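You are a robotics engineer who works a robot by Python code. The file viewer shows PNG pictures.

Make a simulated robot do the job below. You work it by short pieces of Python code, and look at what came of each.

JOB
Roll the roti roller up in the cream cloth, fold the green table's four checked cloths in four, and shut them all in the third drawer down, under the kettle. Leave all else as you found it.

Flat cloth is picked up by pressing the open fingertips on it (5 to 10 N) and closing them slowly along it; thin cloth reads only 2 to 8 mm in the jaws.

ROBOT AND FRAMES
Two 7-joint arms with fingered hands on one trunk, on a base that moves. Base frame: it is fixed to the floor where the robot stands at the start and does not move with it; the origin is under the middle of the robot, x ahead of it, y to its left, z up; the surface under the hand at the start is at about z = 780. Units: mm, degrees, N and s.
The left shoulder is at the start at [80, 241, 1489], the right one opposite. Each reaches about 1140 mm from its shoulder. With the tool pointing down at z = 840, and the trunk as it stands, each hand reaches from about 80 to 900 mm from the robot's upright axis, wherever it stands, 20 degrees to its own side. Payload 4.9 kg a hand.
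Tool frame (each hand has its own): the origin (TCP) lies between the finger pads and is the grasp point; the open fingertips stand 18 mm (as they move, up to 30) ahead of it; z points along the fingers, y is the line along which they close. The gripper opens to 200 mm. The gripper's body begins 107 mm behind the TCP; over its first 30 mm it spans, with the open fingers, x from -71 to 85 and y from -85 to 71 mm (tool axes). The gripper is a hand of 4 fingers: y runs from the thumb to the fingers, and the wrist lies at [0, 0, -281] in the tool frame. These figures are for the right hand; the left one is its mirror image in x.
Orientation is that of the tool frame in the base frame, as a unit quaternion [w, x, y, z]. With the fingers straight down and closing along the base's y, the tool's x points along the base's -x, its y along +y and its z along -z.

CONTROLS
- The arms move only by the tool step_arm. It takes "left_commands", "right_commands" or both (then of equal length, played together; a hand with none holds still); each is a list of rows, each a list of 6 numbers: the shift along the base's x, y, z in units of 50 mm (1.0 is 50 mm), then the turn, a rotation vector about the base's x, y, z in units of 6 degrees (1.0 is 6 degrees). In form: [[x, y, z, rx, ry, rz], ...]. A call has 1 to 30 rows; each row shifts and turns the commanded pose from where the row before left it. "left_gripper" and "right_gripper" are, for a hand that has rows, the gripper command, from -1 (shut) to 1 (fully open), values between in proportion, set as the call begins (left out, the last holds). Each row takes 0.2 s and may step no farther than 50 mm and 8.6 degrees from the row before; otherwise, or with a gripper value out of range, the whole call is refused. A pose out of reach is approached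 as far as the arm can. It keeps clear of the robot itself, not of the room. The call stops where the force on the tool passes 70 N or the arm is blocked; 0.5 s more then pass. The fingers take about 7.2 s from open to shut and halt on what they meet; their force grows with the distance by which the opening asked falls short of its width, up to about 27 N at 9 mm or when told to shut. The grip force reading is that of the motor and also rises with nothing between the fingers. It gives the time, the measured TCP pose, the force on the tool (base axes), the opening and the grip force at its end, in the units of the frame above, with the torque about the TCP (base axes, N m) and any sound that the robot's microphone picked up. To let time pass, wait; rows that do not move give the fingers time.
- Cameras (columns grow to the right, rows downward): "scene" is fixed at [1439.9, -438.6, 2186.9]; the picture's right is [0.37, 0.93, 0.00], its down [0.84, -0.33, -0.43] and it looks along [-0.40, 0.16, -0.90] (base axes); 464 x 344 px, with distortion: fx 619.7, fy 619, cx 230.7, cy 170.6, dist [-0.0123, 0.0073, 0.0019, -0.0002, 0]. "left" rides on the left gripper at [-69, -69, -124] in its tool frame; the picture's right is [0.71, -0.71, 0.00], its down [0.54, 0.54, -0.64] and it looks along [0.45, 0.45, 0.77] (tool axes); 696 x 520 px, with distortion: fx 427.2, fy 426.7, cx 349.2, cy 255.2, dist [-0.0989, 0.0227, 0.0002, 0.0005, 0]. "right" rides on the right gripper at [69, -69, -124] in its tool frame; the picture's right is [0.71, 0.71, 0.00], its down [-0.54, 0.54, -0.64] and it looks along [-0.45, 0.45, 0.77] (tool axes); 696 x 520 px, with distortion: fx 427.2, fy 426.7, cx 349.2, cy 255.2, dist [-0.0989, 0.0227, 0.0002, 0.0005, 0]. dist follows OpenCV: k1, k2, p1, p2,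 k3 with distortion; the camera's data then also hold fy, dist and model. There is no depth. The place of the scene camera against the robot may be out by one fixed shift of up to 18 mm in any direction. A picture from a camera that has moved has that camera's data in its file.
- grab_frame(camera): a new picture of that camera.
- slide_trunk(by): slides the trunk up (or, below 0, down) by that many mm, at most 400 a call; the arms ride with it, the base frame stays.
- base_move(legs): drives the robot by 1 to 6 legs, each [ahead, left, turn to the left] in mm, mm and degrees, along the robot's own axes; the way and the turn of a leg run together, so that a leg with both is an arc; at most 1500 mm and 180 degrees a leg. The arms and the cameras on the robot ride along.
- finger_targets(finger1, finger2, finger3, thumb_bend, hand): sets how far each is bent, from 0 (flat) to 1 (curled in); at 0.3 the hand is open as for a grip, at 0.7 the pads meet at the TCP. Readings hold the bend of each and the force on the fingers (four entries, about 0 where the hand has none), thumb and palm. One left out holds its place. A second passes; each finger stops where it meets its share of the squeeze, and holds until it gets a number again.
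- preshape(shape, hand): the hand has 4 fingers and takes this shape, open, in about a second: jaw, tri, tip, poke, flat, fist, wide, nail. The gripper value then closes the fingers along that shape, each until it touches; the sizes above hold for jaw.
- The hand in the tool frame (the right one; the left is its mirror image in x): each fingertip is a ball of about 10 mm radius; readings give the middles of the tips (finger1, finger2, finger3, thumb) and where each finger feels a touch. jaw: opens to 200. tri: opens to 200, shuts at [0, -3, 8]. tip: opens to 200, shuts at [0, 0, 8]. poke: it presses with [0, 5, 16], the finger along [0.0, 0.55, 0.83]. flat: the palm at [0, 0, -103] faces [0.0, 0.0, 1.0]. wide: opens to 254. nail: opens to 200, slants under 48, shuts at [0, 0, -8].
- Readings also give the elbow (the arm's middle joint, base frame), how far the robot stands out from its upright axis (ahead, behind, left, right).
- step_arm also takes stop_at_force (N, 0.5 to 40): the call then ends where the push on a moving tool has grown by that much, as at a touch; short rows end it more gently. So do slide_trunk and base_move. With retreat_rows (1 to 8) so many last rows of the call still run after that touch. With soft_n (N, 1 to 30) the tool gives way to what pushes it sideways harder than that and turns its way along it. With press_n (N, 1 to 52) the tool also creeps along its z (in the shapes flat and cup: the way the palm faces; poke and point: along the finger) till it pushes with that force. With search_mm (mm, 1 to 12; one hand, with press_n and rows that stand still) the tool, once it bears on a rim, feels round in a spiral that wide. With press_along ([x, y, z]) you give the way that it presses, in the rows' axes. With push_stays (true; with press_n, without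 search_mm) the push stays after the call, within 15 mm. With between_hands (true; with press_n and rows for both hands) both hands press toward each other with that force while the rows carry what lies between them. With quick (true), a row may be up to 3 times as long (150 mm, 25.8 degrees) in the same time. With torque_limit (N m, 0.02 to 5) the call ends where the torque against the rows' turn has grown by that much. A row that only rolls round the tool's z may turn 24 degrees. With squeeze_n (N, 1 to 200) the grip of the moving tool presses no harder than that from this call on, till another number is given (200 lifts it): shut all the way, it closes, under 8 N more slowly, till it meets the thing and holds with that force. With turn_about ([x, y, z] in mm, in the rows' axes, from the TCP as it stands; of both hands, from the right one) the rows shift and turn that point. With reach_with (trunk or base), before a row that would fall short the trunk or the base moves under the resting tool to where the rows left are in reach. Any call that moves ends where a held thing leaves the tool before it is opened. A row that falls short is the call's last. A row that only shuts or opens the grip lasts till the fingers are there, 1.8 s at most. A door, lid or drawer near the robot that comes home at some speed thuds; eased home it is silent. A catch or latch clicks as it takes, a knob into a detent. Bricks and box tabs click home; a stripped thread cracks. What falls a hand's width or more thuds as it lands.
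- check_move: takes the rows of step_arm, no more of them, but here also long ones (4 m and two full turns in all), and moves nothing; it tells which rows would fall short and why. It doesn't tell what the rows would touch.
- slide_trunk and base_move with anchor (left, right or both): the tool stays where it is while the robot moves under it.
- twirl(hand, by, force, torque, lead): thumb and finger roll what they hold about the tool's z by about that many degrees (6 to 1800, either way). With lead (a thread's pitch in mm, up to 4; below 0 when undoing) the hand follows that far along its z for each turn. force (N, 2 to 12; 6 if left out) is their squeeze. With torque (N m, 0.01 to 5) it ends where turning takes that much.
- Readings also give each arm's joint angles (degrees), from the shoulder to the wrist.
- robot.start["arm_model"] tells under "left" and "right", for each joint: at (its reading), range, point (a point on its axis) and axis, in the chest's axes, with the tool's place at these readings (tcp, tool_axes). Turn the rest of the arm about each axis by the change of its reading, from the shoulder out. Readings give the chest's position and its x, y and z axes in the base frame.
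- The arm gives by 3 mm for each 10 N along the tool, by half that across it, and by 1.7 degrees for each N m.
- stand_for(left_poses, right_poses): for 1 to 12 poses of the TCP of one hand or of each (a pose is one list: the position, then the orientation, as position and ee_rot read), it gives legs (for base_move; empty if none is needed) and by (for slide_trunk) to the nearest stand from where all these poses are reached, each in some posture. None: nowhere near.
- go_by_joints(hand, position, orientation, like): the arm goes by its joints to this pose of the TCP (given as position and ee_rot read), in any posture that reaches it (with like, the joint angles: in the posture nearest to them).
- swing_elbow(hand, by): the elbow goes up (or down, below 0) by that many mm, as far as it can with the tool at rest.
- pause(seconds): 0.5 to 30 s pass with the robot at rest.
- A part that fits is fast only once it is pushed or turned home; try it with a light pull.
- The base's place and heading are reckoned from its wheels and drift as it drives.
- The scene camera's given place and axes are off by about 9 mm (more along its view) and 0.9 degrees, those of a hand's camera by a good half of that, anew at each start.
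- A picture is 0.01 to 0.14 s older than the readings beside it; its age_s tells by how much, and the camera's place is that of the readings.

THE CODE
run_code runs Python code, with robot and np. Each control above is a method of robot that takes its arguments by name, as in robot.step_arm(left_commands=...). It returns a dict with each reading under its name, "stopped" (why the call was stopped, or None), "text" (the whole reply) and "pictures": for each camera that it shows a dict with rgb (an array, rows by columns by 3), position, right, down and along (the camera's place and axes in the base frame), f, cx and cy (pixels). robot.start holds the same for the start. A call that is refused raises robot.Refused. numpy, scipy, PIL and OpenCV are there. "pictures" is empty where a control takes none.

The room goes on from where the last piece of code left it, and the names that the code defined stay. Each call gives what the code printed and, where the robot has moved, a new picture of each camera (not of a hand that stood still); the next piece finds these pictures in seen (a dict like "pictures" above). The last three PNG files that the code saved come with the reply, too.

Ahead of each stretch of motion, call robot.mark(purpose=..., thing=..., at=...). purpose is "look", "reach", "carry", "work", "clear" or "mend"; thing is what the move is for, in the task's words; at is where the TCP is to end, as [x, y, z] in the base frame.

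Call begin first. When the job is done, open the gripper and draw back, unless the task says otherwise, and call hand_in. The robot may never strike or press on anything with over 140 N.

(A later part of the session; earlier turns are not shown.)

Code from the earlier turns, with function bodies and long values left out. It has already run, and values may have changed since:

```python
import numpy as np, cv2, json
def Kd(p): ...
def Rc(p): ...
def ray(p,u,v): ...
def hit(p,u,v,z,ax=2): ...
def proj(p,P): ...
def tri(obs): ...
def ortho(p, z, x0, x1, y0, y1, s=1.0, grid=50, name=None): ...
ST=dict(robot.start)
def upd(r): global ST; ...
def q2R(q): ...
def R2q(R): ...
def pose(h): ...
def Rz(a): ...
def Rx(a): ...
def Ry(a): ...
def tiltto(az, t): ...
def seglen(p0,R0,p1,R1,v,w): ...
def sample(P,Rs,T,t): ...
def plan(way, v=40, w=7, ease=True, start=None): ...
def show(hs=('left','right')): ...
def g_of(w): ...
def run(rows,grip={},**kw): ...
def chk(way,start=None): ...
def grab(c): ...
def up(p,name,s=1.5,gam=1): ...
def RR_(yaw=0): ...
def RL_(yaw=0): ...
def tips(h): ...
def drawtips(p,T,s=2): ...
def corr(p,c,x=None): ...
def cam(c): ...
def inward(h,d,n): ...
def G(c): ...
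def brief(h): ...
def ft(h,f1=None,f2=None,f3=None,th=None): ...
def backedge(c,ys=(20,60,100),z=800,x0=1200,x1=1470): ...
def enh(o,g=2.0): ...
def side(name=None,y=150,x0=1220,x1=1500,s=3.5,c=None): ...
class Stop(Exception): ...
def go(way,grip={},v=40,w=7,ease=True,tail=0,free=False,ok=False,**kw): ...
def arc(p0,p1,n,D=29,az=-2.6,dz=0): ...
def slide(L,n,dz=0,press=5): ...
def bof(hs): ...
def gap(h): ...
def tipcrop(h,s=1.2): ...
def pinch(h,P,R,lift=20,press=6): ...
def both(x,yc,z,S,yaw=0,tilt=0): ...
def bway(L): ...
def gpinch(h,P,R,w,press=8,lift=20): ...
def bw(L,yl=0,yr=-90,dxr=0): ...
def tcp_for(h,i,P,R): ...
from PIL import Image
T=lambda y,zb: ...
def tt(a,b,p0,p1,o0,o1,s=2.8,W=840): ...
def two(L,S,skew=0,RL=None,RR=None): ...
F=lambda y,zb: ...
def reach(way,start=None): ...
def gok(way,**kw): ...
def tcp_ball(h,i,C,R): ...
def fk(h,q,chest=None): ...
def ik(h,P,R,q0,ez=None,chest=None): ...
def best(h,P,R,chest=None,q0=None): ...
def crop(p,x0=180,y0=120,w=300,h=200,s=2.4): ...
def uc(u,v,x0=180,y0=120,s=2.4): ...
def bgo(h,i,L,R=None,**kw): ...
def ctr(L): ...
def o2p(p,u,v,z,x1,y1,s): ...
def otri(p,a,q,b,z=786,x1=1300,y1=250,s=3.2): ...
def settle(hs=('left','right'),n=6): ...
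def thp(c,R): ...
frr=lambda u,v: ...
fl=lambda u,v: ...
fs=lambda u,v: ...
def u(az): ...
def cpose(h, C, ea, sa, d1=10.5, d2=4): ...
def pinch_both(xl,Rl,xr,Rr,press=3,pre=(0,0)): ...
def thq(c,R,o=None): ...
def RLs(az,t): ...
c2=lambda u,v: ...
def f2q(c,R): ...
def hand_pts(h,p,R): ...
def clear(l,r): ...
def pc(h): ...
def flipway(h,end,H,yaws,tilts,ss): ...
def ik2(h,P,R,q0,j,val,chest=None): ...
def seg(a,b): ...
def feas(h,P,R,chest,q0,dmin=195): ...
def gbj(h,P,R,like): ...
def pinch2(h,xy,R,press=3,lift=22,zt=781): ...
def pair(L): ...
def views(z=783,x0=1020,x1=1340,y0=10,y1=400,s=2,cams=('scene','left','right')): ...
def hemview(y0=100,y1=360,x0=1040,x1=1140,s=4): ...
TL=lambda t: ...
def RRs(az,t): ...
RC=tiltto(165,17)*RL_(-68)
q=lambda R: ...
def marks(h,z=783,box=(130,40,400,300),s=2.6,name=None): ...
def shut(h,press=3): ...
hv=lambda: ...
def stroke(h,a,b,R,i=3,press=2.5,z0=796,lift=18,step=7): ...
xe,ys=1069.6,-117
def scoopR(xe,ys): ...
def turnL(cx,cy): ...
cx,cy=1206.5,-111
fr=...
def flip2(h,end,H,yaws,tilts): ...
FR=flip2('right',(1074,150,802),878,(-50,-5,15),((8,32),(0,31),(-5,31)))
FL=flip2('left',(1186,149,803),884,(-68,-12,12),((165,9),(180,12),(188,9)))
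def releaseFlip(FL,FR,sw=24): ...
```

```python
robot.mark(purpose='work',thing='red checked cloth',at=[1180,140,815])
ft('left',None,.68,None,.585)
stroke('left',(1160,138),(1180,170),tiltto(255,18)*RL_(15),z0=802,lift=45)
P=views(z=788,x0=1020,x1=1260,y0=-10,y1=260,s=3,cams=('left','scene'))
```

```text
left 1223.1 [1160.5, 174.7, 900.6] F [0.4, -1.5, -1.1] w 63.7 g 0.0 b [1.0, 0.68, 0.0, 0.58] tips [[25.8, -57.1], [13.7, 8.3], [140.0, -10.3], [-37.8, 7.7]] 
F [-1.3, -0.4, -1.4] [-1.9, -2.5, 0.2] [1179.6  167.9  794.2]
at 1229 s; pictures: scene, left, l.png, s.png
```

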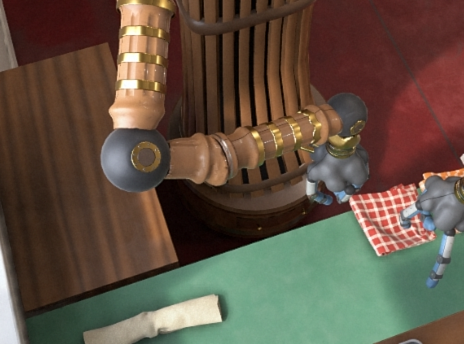

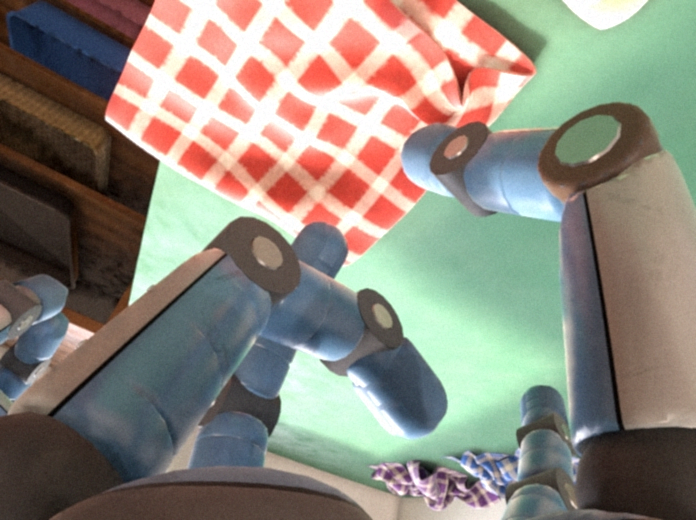

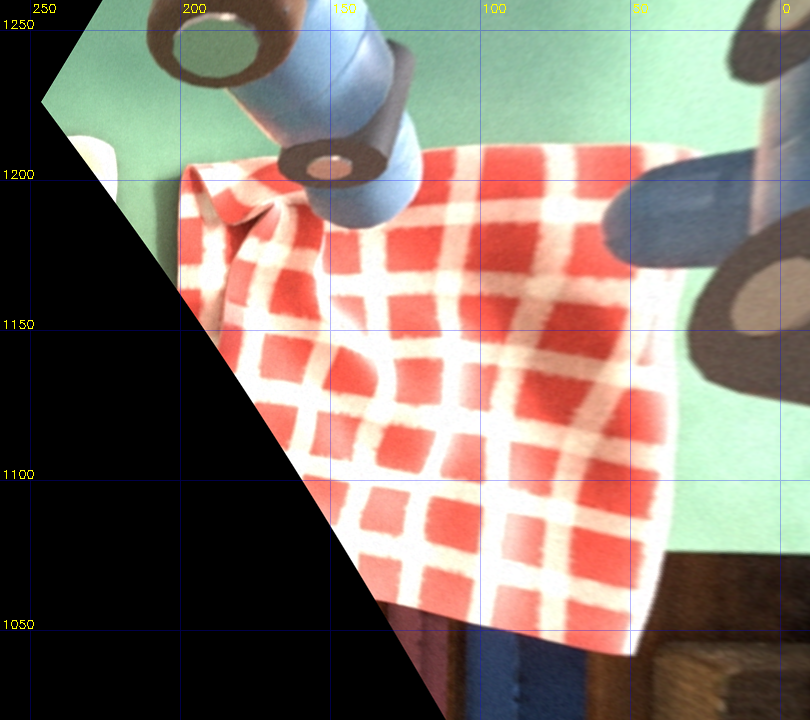

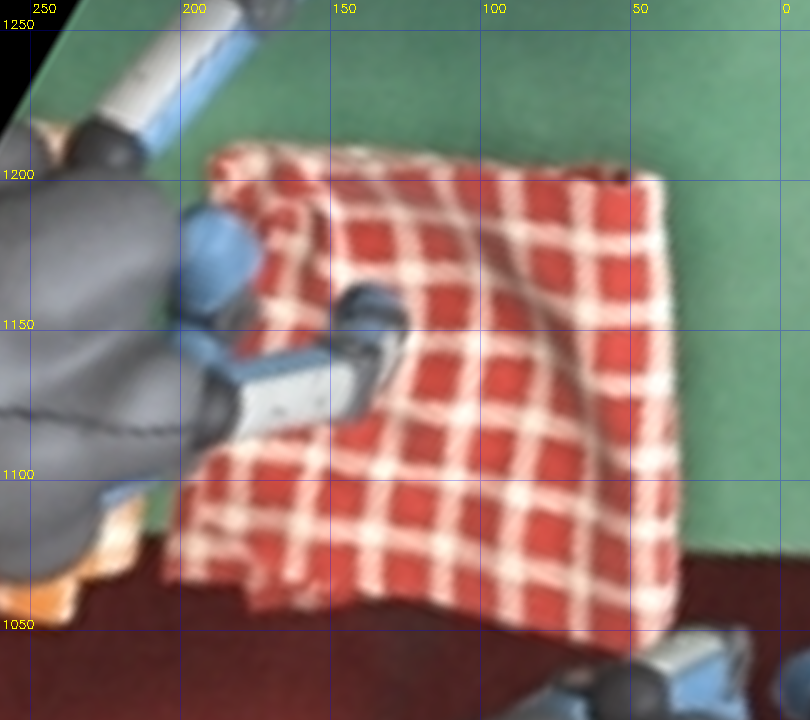

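```python
robot.mark(purpose='reach',thing='blue checked cloth',at=[1500,-130,900])
gok({'left':[((1200,130,900),RL_(0))],'right':[((1120,-90,900),RR_(0))]},v=30)
ft('right',None,.68,None,.585)
r=upd(robot.base_move(legs=[[188,-68,0],[0,0,-13]]));print(r['stopped'],ST['robot x, y, heading'])
r=upd(robot.slide_trunk(by=-135,anchor='both'));print(r['stopped'],ST['chest position'])
gok({'left':[((1500,-110,900),RL_(0))],'right':[((1490,-350,900),RR_(0))]},v=35)
P=views(z=786,x0=1480,x1=1800,y0=-430,y1=-60,s=2.6,cams=('left','right'))
```

```text
right 1232.2 [1120.2, -90.0, 899.6] F [-0.5, 0.2, 0.2] w 131.0 g 0.0 b [0.0, 0.68, 1.0, 0.58] tips [[140.2, -9.9], [14.7, 7.9], [25.5, -57.2], [-36.8, 7.1]] 
None [749.0, -56.3, -12.0]
None [754.5, -59.1, 1318.8]
at 1240 s; pictures: scene, right, left, l.png, r.png
```

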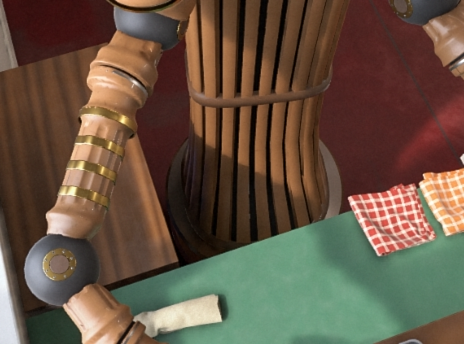

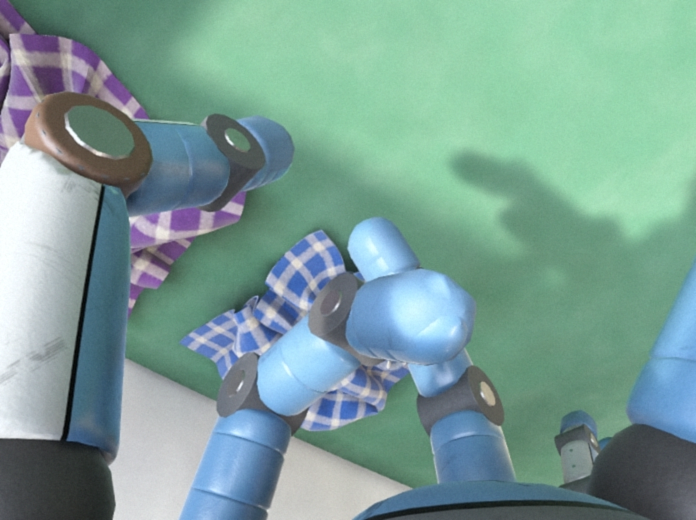

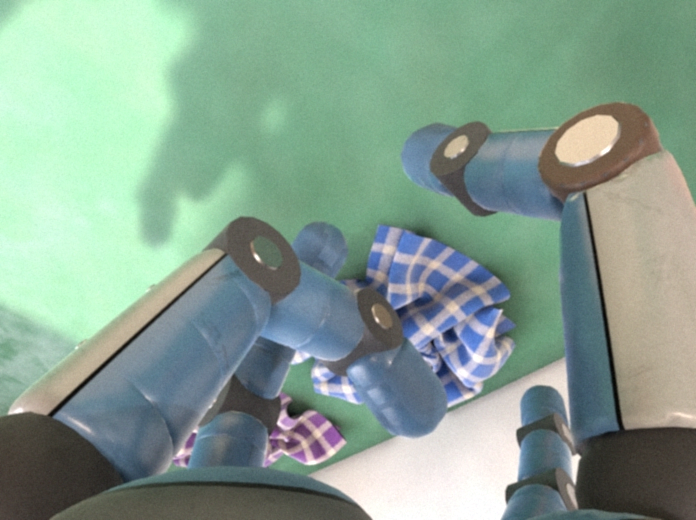

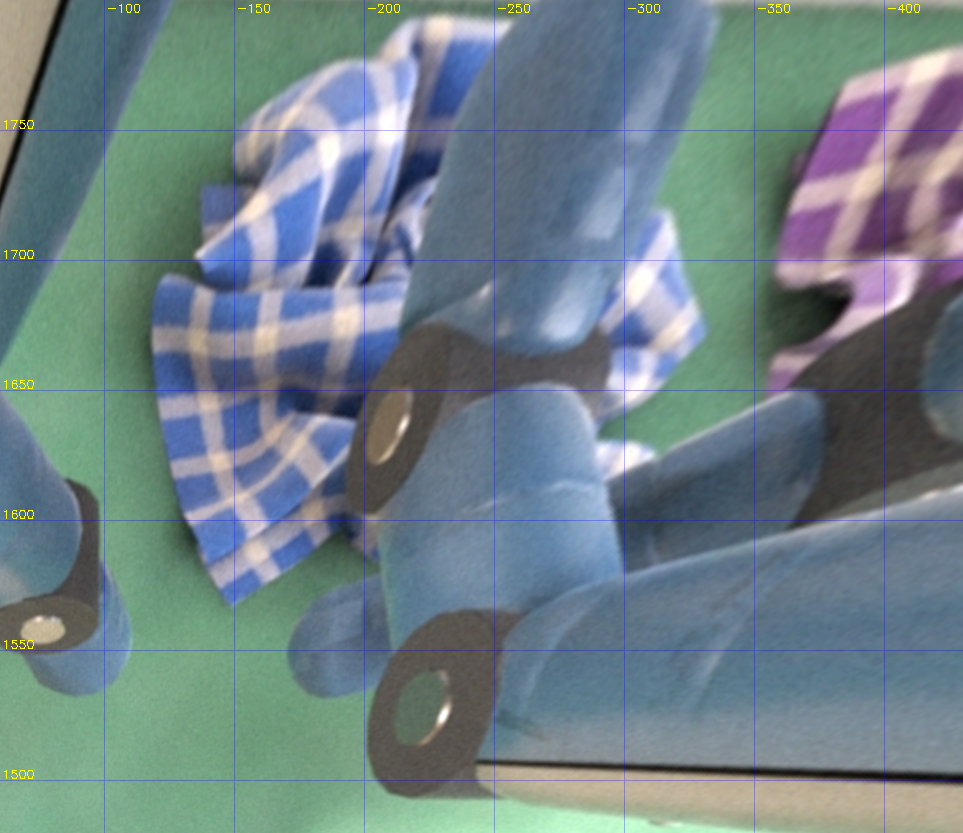

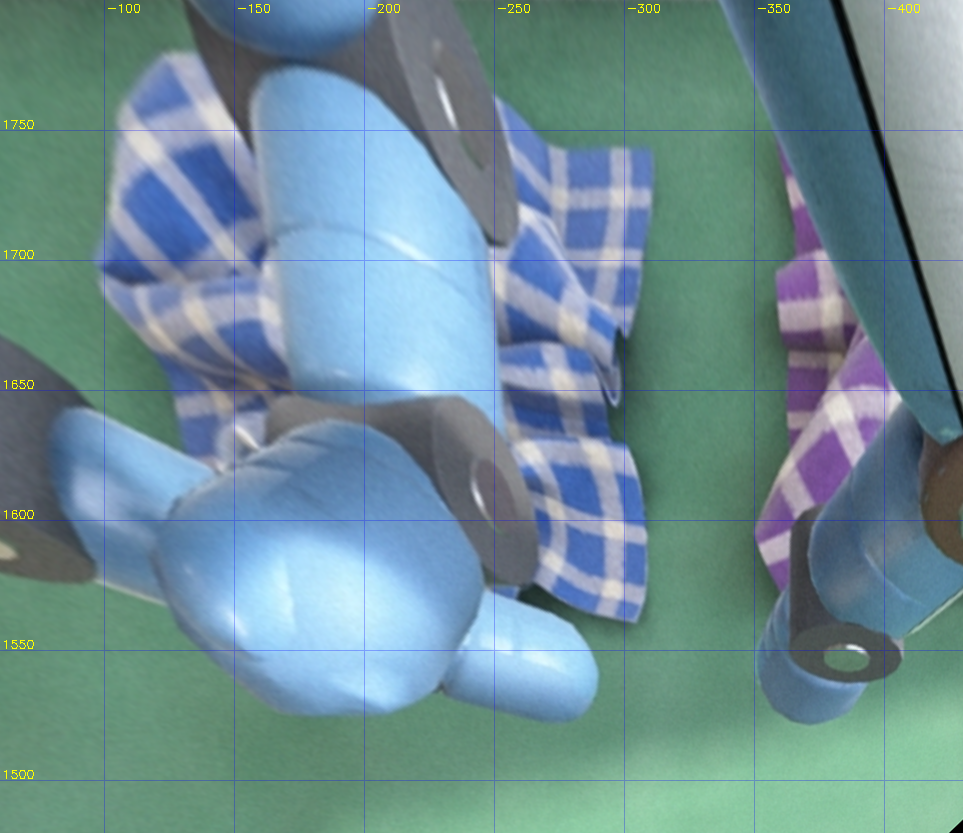

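```python
robot.mark(purpose='work',thing='blue checked cloth',at=[1560,-285,801])
R0=RR_(-20);RS=tiltto(70,18)*R0
o=np.array(ST['right_fingertips'][3]);print(o)
q_=lambda c,R:(np.array(c,float)-R.apply(o),R)
gok({'right':[q_((1572,-299,825),RS)]},v=25)
pr=G('right');Image.fromarray(ortho(pr,783,1520,1660,-360,-200,5,10)).save('o.png');marks('right')
```

```text
[  0.1 -39.7   8.2]
at 1243 s; pictures: scene, right, o.png, r.png
```

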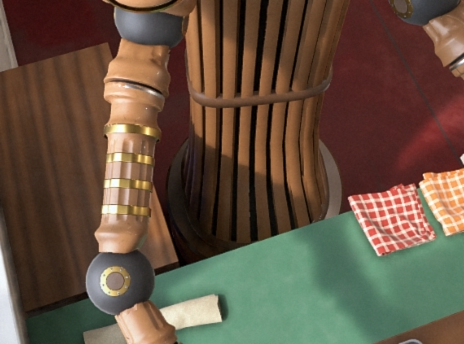

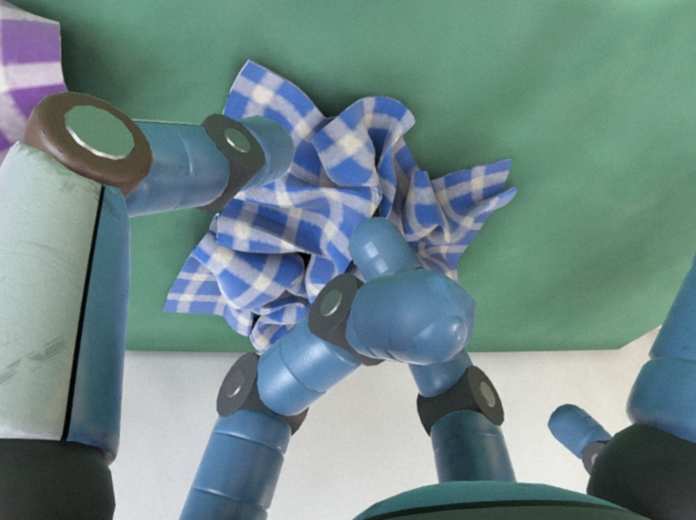

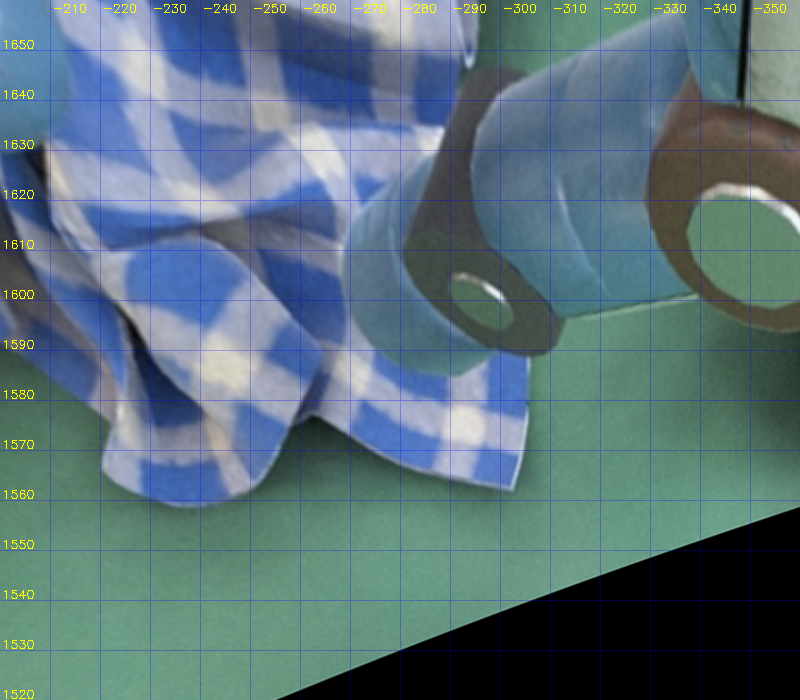

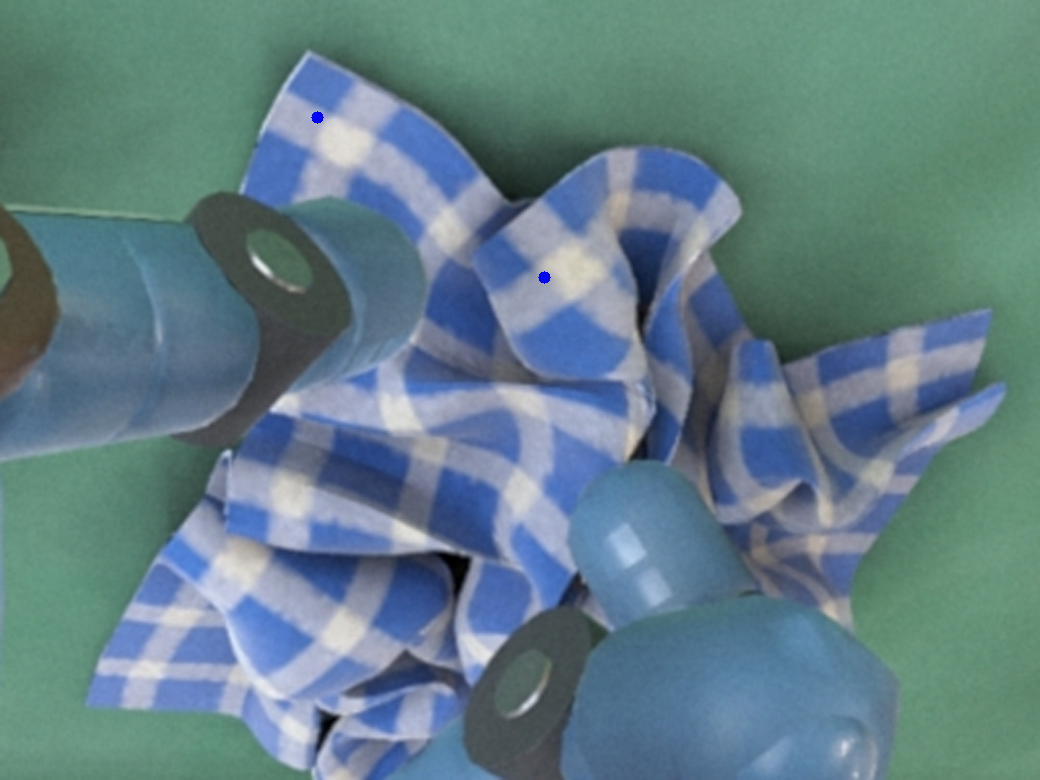

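```python
RS=tiltto(65,22)*RR_(-25)
stroke('right',(1572.5,-297),(1538,-330),RS,lift=0,z0=795)
pr=G('right');Image.fromarray(ortho(pr,783,1490,1630,-380,-220,5,10)).save('o.png');print(tips('right').round(1))
```

```text
F [-0.2, -1.4, 1.4] [1.4, 1.6, 1.0] [1539.  -329.9  791.4]
[[1423.2 -244.6  820.9]
 [1559.2 -285.5  810.3]
 [1519.4 -309.5  864.8]
 [1539.  -329.9  791.4]]
at 1246 s; pictures: scene, right, o.png
```

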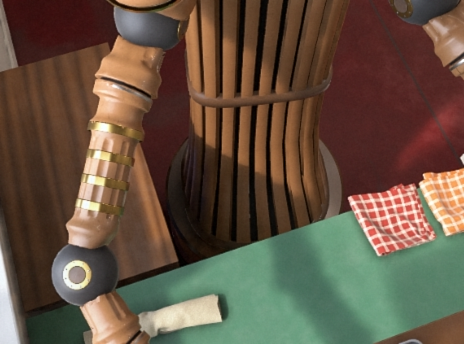

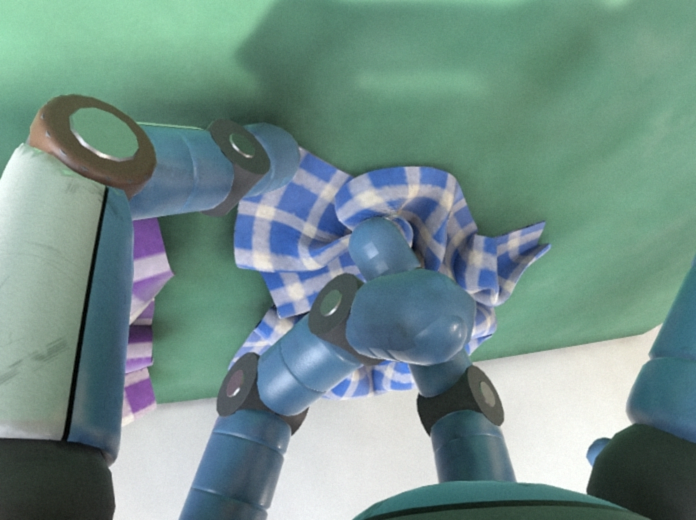

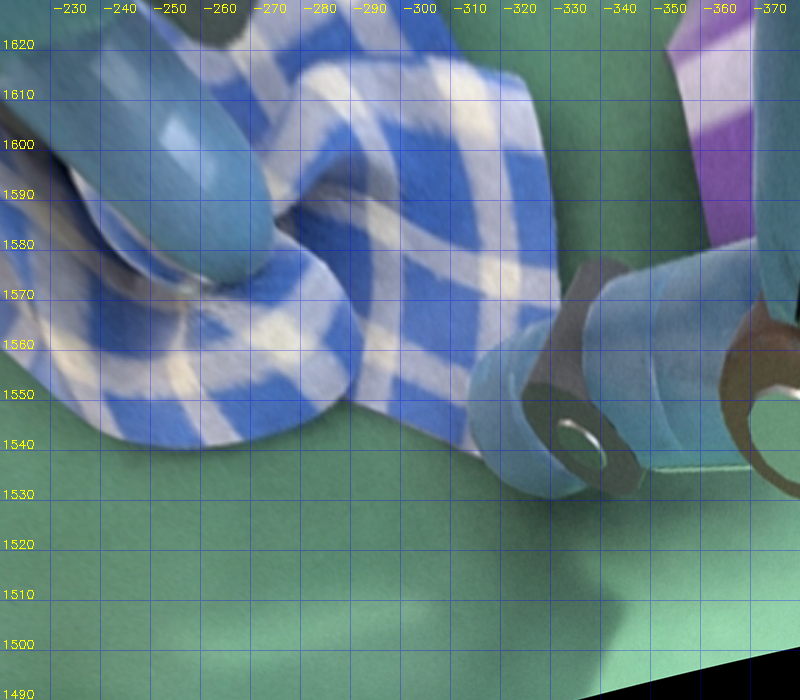

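```python
t=tips('right')[3];o=np.array(ST['right_fingertips'][3])
RS=tiltto(65,27)*RR_(-25)
gok({'right':[(t+[0,0,-.3]-RS.apply(o),RS)]},v=6,w=4);brief('right')
robot.mark(purpose='reach',thing='blue checked cloth',at=[1580,-180,830])
oL=np.array(ST['left_fingertips'][3]);RL1=tiltto(280,25)*RL_(-10)
w=(np.array([1573,-150,822.])-RL1.apply(oL),RL1);print(clear(w,pose('right')))
gok({'left':[w]},v=22)
pl=marks('left');Image.fromarray(ortho(pl,783,1520,1660,-250,-90,5,10)).save('o.png')
```

```text
right 1247.2 [1551.4, -302.5, 814.6] F [0.4, 0.9, 1.7] w 131.0 g 0.1 b [0.0, 0.68, 1.0, 0.58] tips [[140.2, -9.9], [14.7, 7.9], [25.5, -57.2], [-37.6, 7.1]] 
(78, (np.int64(1), np.int64(1)))
at 1249 s; pictures: scene, right, left, l.png, o.png
```

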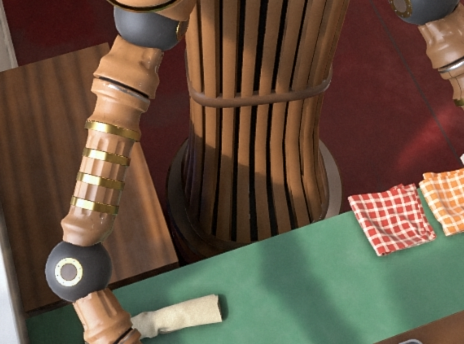

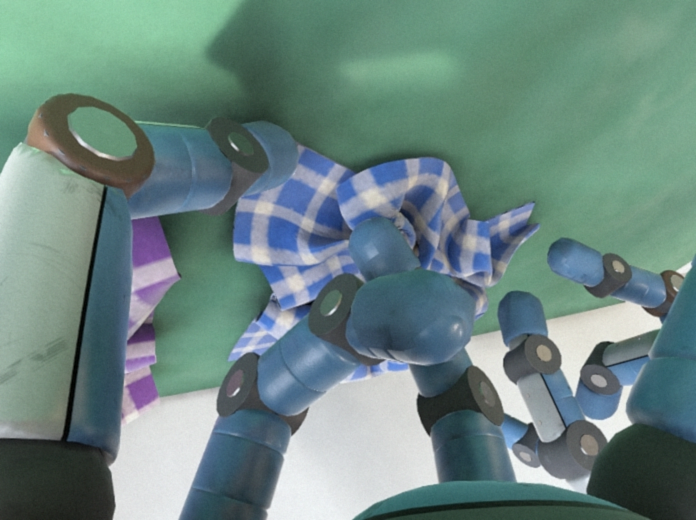

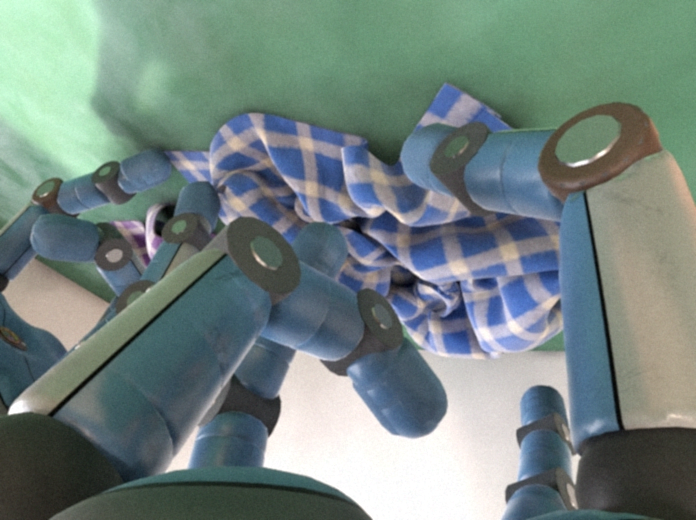

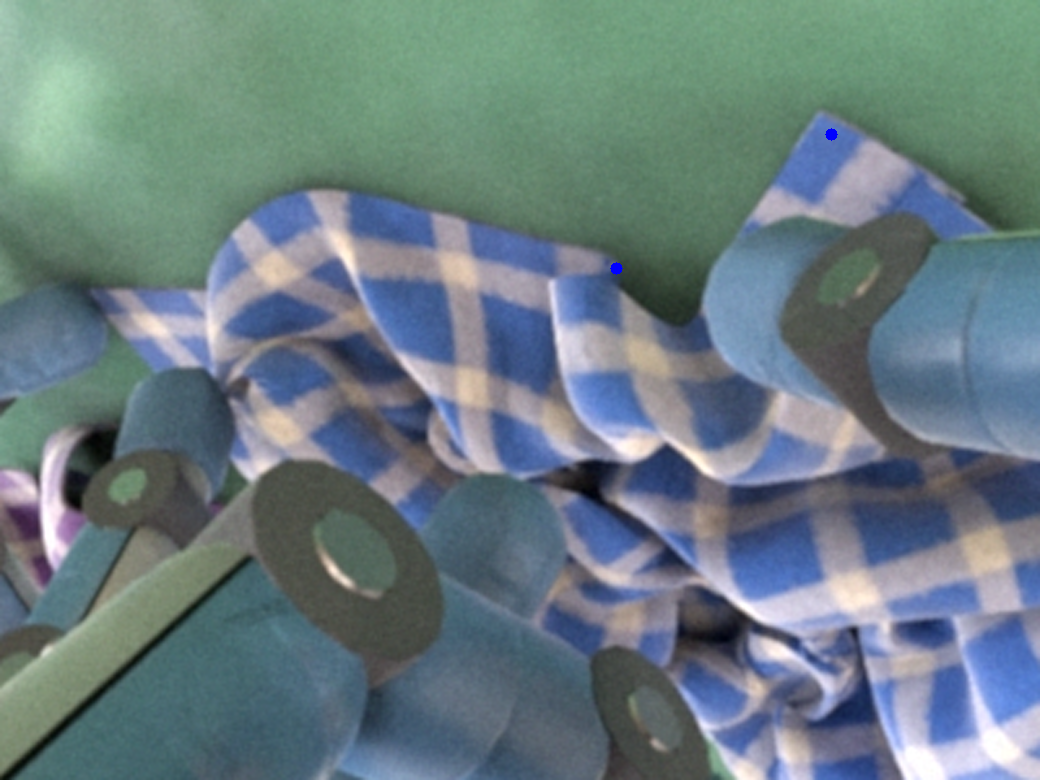

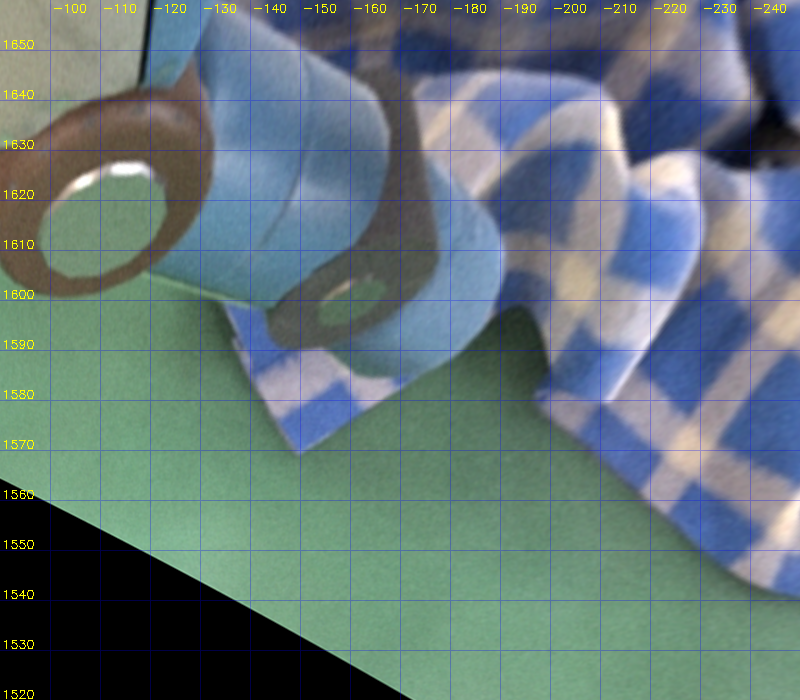

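```python
robot.mark(purpose='work',thing='blue checked cloth',at=[1545,-85,812])
stroke('left',(1581,-152),(1548,-52),RL1,lift=0,z0=795,step=9)
brief('right')
P=views(z=783,x0=1490,x1=1680,y0=-360,y1=-10,s=3,cams=('left','right'))
```

```text
STOP stopped in row 9 (left hand): the held thing left the tool; the commanded pose is now the measured one
F [-2.3, -0.1, 0.3] [-2.1, 0.3, 2.5] [1560.4  -91.4  791.9]
right 1253.4 [1551.7, -301.8, 815.3] F [-0.7, 0.5, 2.7] w 131.4 g 0.1 b [0.0, 0.68, 1.0, 0.58] tips [[140.2, -9.9], [14.7, 7.9], [25.5, -57.2], [-37.9, 7.4]] stopped in row 9 (left hand): the held thing left the tool; the commanded pose is now the measured one
at 1253 s; pictures: scene, left, l.png, r.png
```

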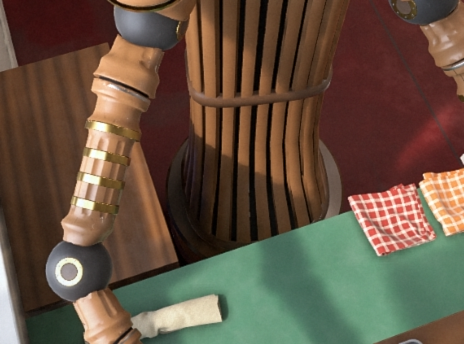

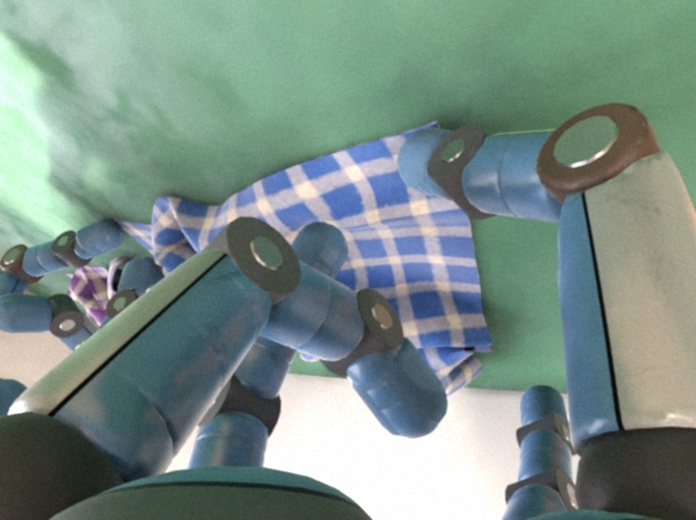

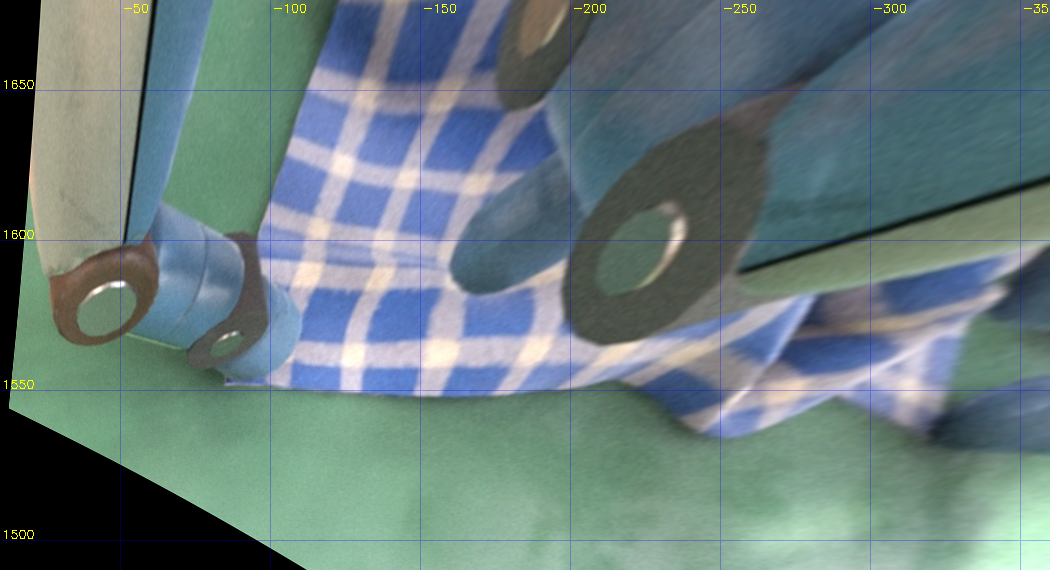

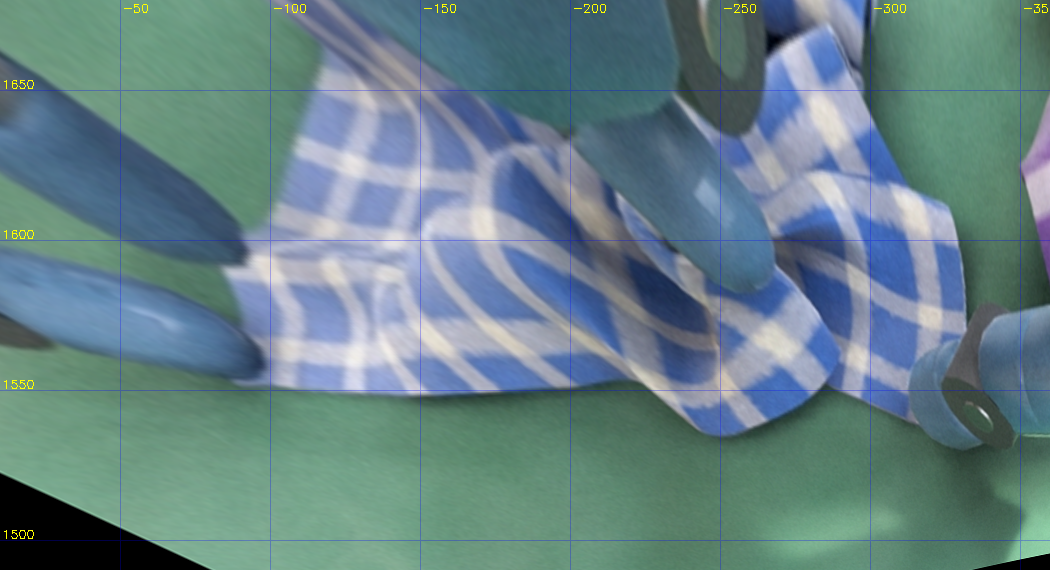

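```python
xy,R=cpose('left',(1552.5,-84.5),268,-15,d1=12);print(xy,clear((np.array([*xy,801.]),R),pose('right')))
robot.mark(purpose='reach',thing='blue checked cloth',at=[float(xy[0]),float(xy[1]),801])
gok({'left':[(pose('left')[0]+[0,0,8],None),((*xy,812),R)]},v=15,w=8)
Image.fromarray(pinch2('left',xy,R,lift=14)).save('l.png')
if gap('left')>17:
    gok({'left':[((1552,-72,812),RL_(3))]},v=10);print(gap('left'));brief('right')
    P=views(z=783,x0=1490,x1=1680,y0=-360,y1=-10,s=3,cams=('right',))
```

```text
[1562.9 -131.8] (91, (np.int64(1), np.int64(1)))
left 1256.7 [1562.8, -132.2, 800.0] F [-1.8, -0.8, 3.7] w 65.5 g 0.0 b [1.0, 0.68, 0.0, 0.58] tips [[25.8, -57.1], [13.7, 8.3], [140.0, -10.3], [-40.5, 8.6]] 
left 1258.0 [1563.6, -130.3, 801.0] F [-0.7, 3.0, 5.3] w 58.0 g 0.0 b [1.0, 0.68, 0.0, 0.7] tips [[25.8, -57.1], [15.1, 7.8], [140.0, -10.3], [-17.0, 9.8]] 
left 1259.0 [1563.3, -131.5, 799.3] F [-0.2, 1.1, 2.2] w 52.9 g 0.1 b [1.0, 0.69, 0.0, 0.7] tips [[25.8, -57.1], [13.1, 7.1], [140.0, -10.3], [-6.2, 4.4]] 
gap 19.513585011473417
19.513585011473417
right 1261.7 [1551.6, -302.3, 815.2] F [-1.1, -0.3, 2.2] w 131.4 g 0.0 b [0.0, 0.68, 1.0, 0.58] tips [[140.2, -9.9], [14.7, 7.9], [25.5, -57.2], [-37.9, 7.4]]
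at 1262 s; pictures: scene, left, l.png, r.png
```

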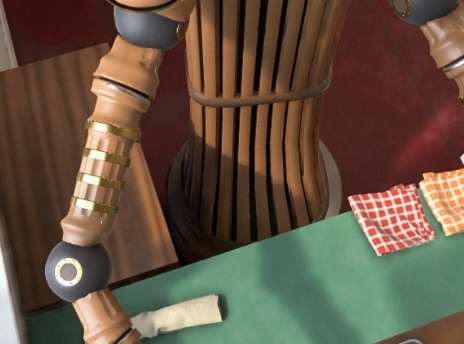

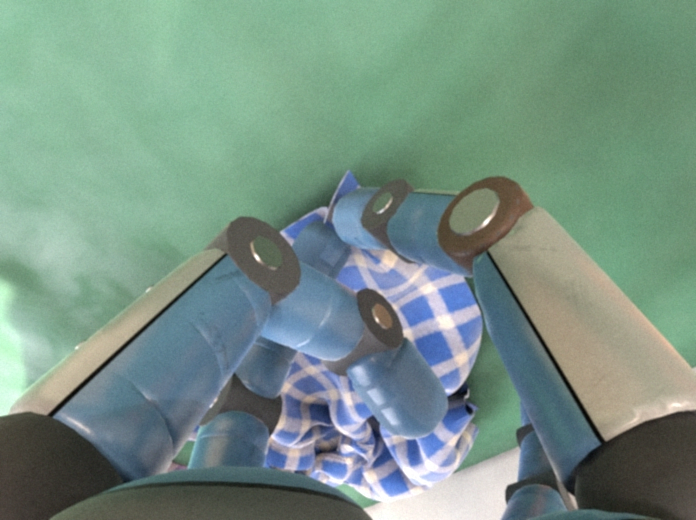

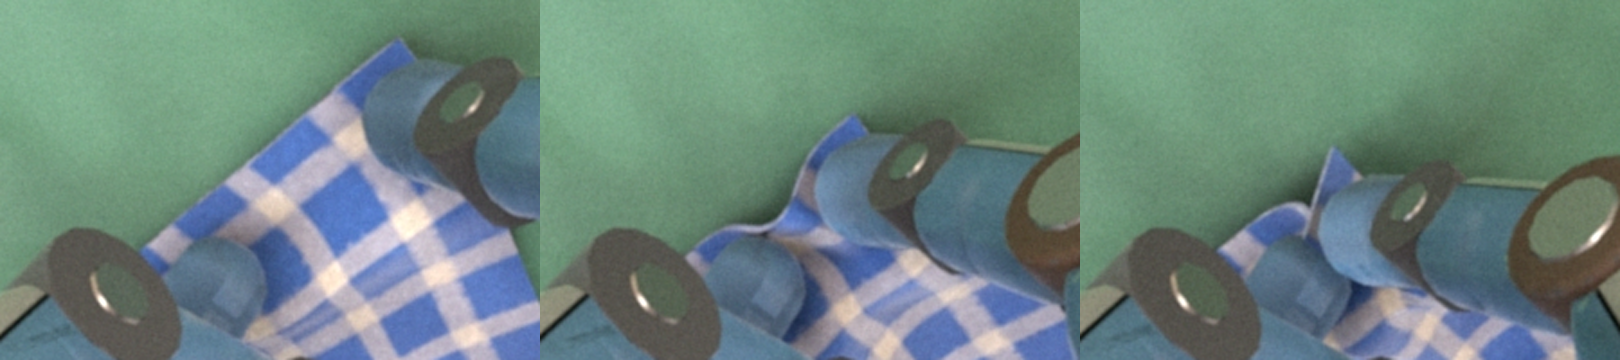

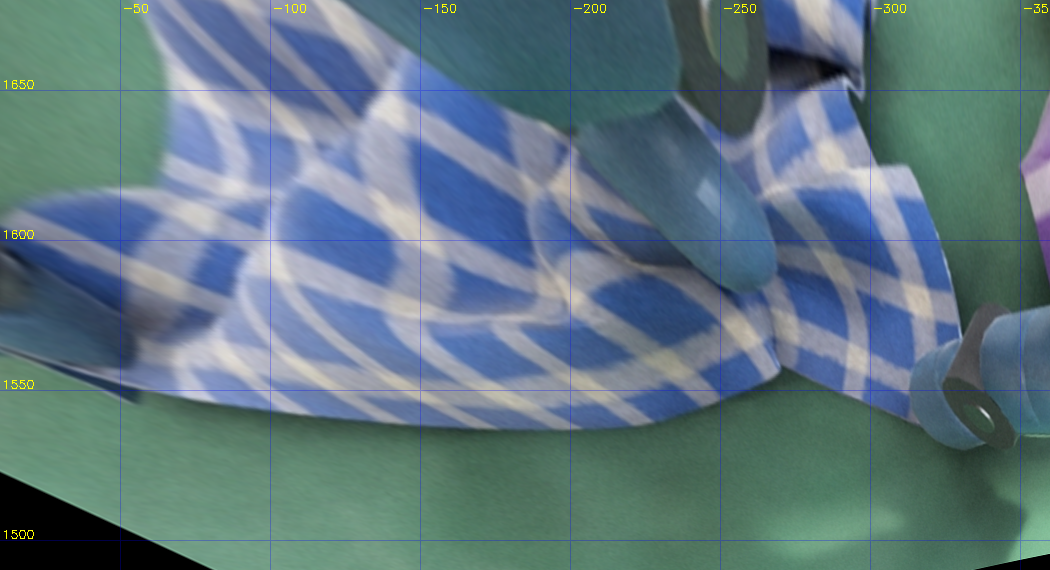

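```python
gok({'left':[((1556,-58,810),RL_(0))]},v=7);print(gap('left'));brief('right')
P=views(z=783,x0=1490,x1=1680,y0=-360,y1=-10,s=3,cams=('right',))
```

```text
19.513585011473417
right 1262.8 [1551.7, -302.2, 815.2] F [-1.4, -0.5, 2.5] w 131.4 g 0.0 b [0.0, 0.68, 1.0, 0.58] tips [[140.2, -9.9], [14.7, 7.9], [25.5, -57.2], [-37.9, 7.4]]
at 1263 s; pictures: scene, left, r.png
```

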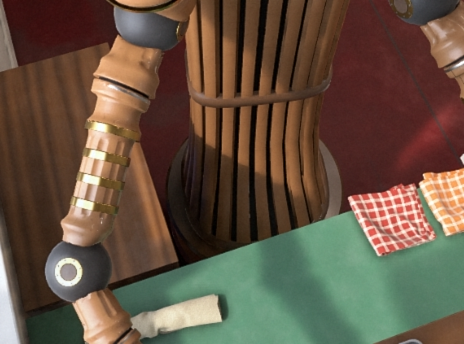

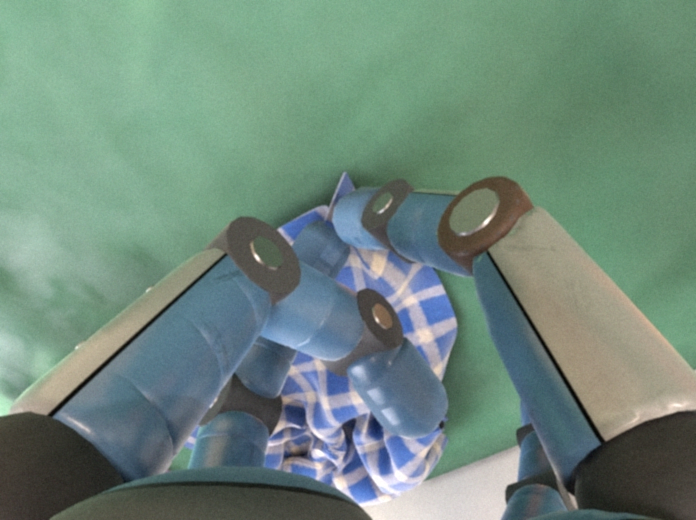

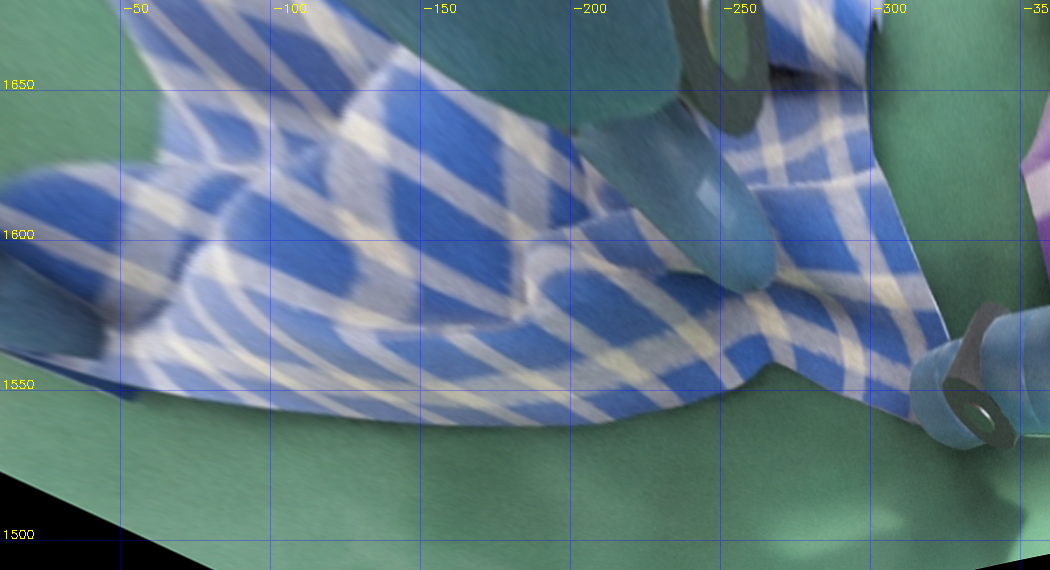

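```python
xy,R=cpose('right',(1530.5,-335.5),77,20,d1=11.5,d2=3);print(xy)
robot.mark(purpose='reach',thing='blue checked cloth',at=[float(xy[0]),float(xy[1]),801])
gok({'right':[(pose('right')[0]+[0,0,9],None),((*xy,814),R)],'left':[((1556,-62,808),None),((1556,-66,806),None)]},v=14,w=8)
pr=marks('right',name='o.png')
```

```text
[1553.2 -288.3]
at 1265 s; pictures: scene, right, left, o.png
```

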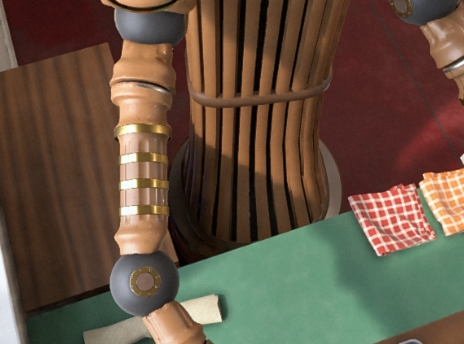

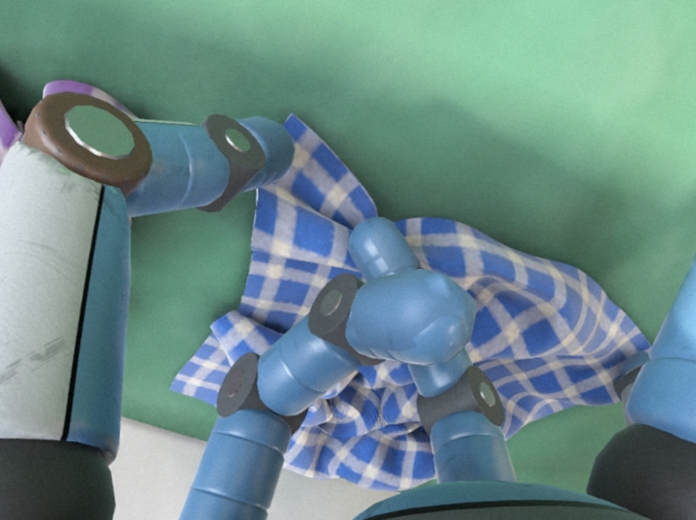

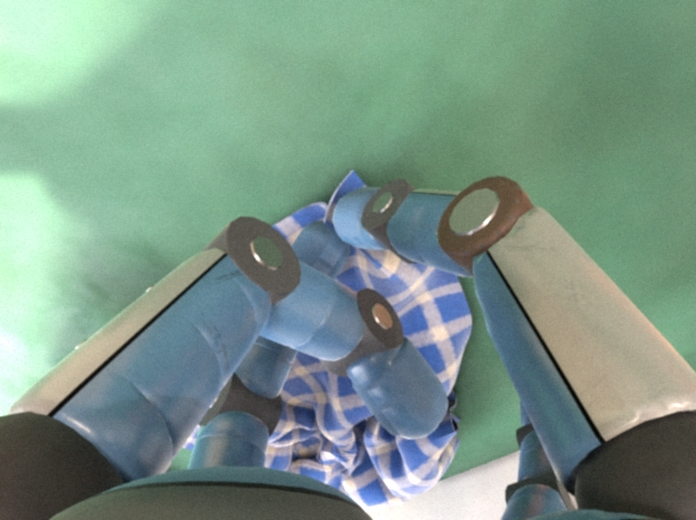

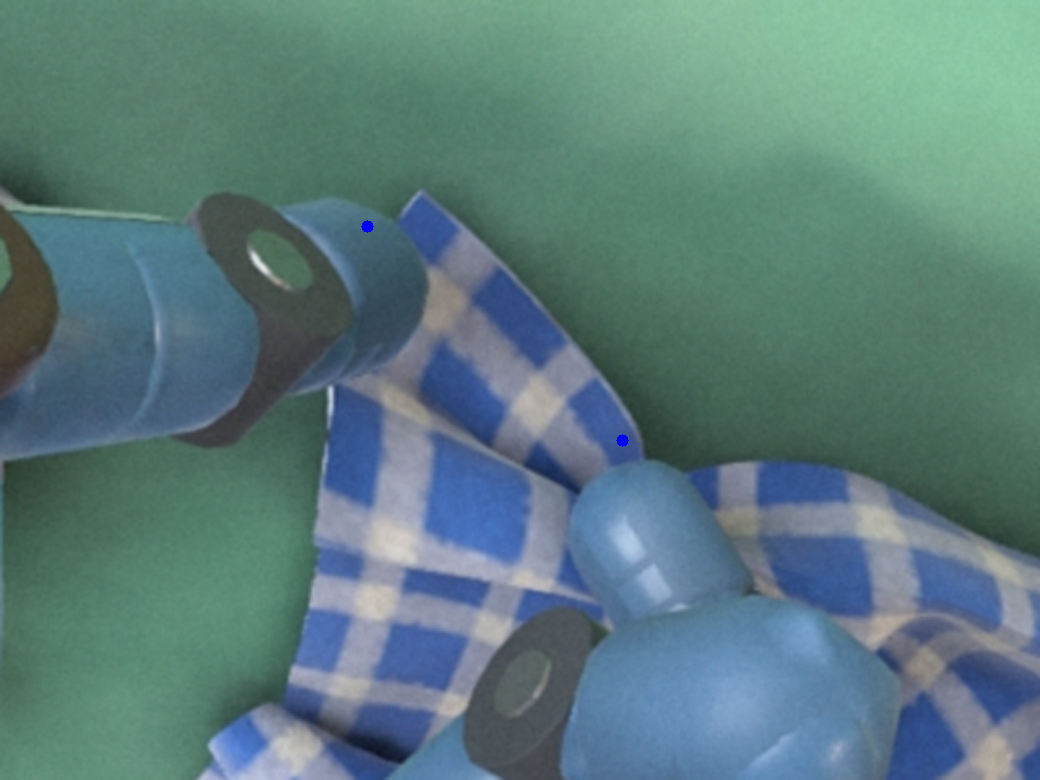

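```python
m=lambda a,b,z=783:hit(pr,130+a/2.6-.5,40+b/2.6-.5,z)[:2]
C,A,B=m(422,190),m(640,440,784),m(335,380);print(C,A,B)
ea=np.degrees(np.arctan2(*(A-C)[::-1]));sa=np.degrees(np.arctan2(*(B-C)[::-1]));print(ea,sa)
xy,R=cpose('right',C,ea,sa,d1=11.5,d2=4);print(xy)
Image.fromarray(pinch2('right',xy,R,lift=20)).save('r.png')
```

```text
[1536.2 -323.2] [1554.8 -272.6] [1571.8 -320.5]
69.83474270156287 4.40460161817749
[1564.1 -280.6]
right 1267.2 [1564.1, -279.5, 799.7] F [0.4, -0.2, 3.2] w 131.8 g 0.0 b [0.0, 0.69, 1.0, 0.58] tips [[140.2, -9.9], [13.9, 7.7], [25.5, -57.2], [-39.6, 7.9]] 
right 1268.7 [1564.5, -279.5, 799.0] F [-0.7, 0.0, 3.8] w 126.4 g 0.0 b [0.0, 0.69, 1.0, 0.7] tips [[140.2, -9.9], [12.8, 6.7], [25.5, -57.2], [-9.9, 6.0]] 
right 1269.7 [1564.0, -279.9, 798.8] F [-0.1, 0.6, 2.0] w 126.0 g 0.1 b [0.0, 0.7, 1.0, 0.73] tips [[140.2, -9.9], [12.4, 7.4], [25.5, -57.2], [-2.1, 0.9]] 
gap 15.908802594790092
at 1271 s; pictures: scene, right, r.png
```

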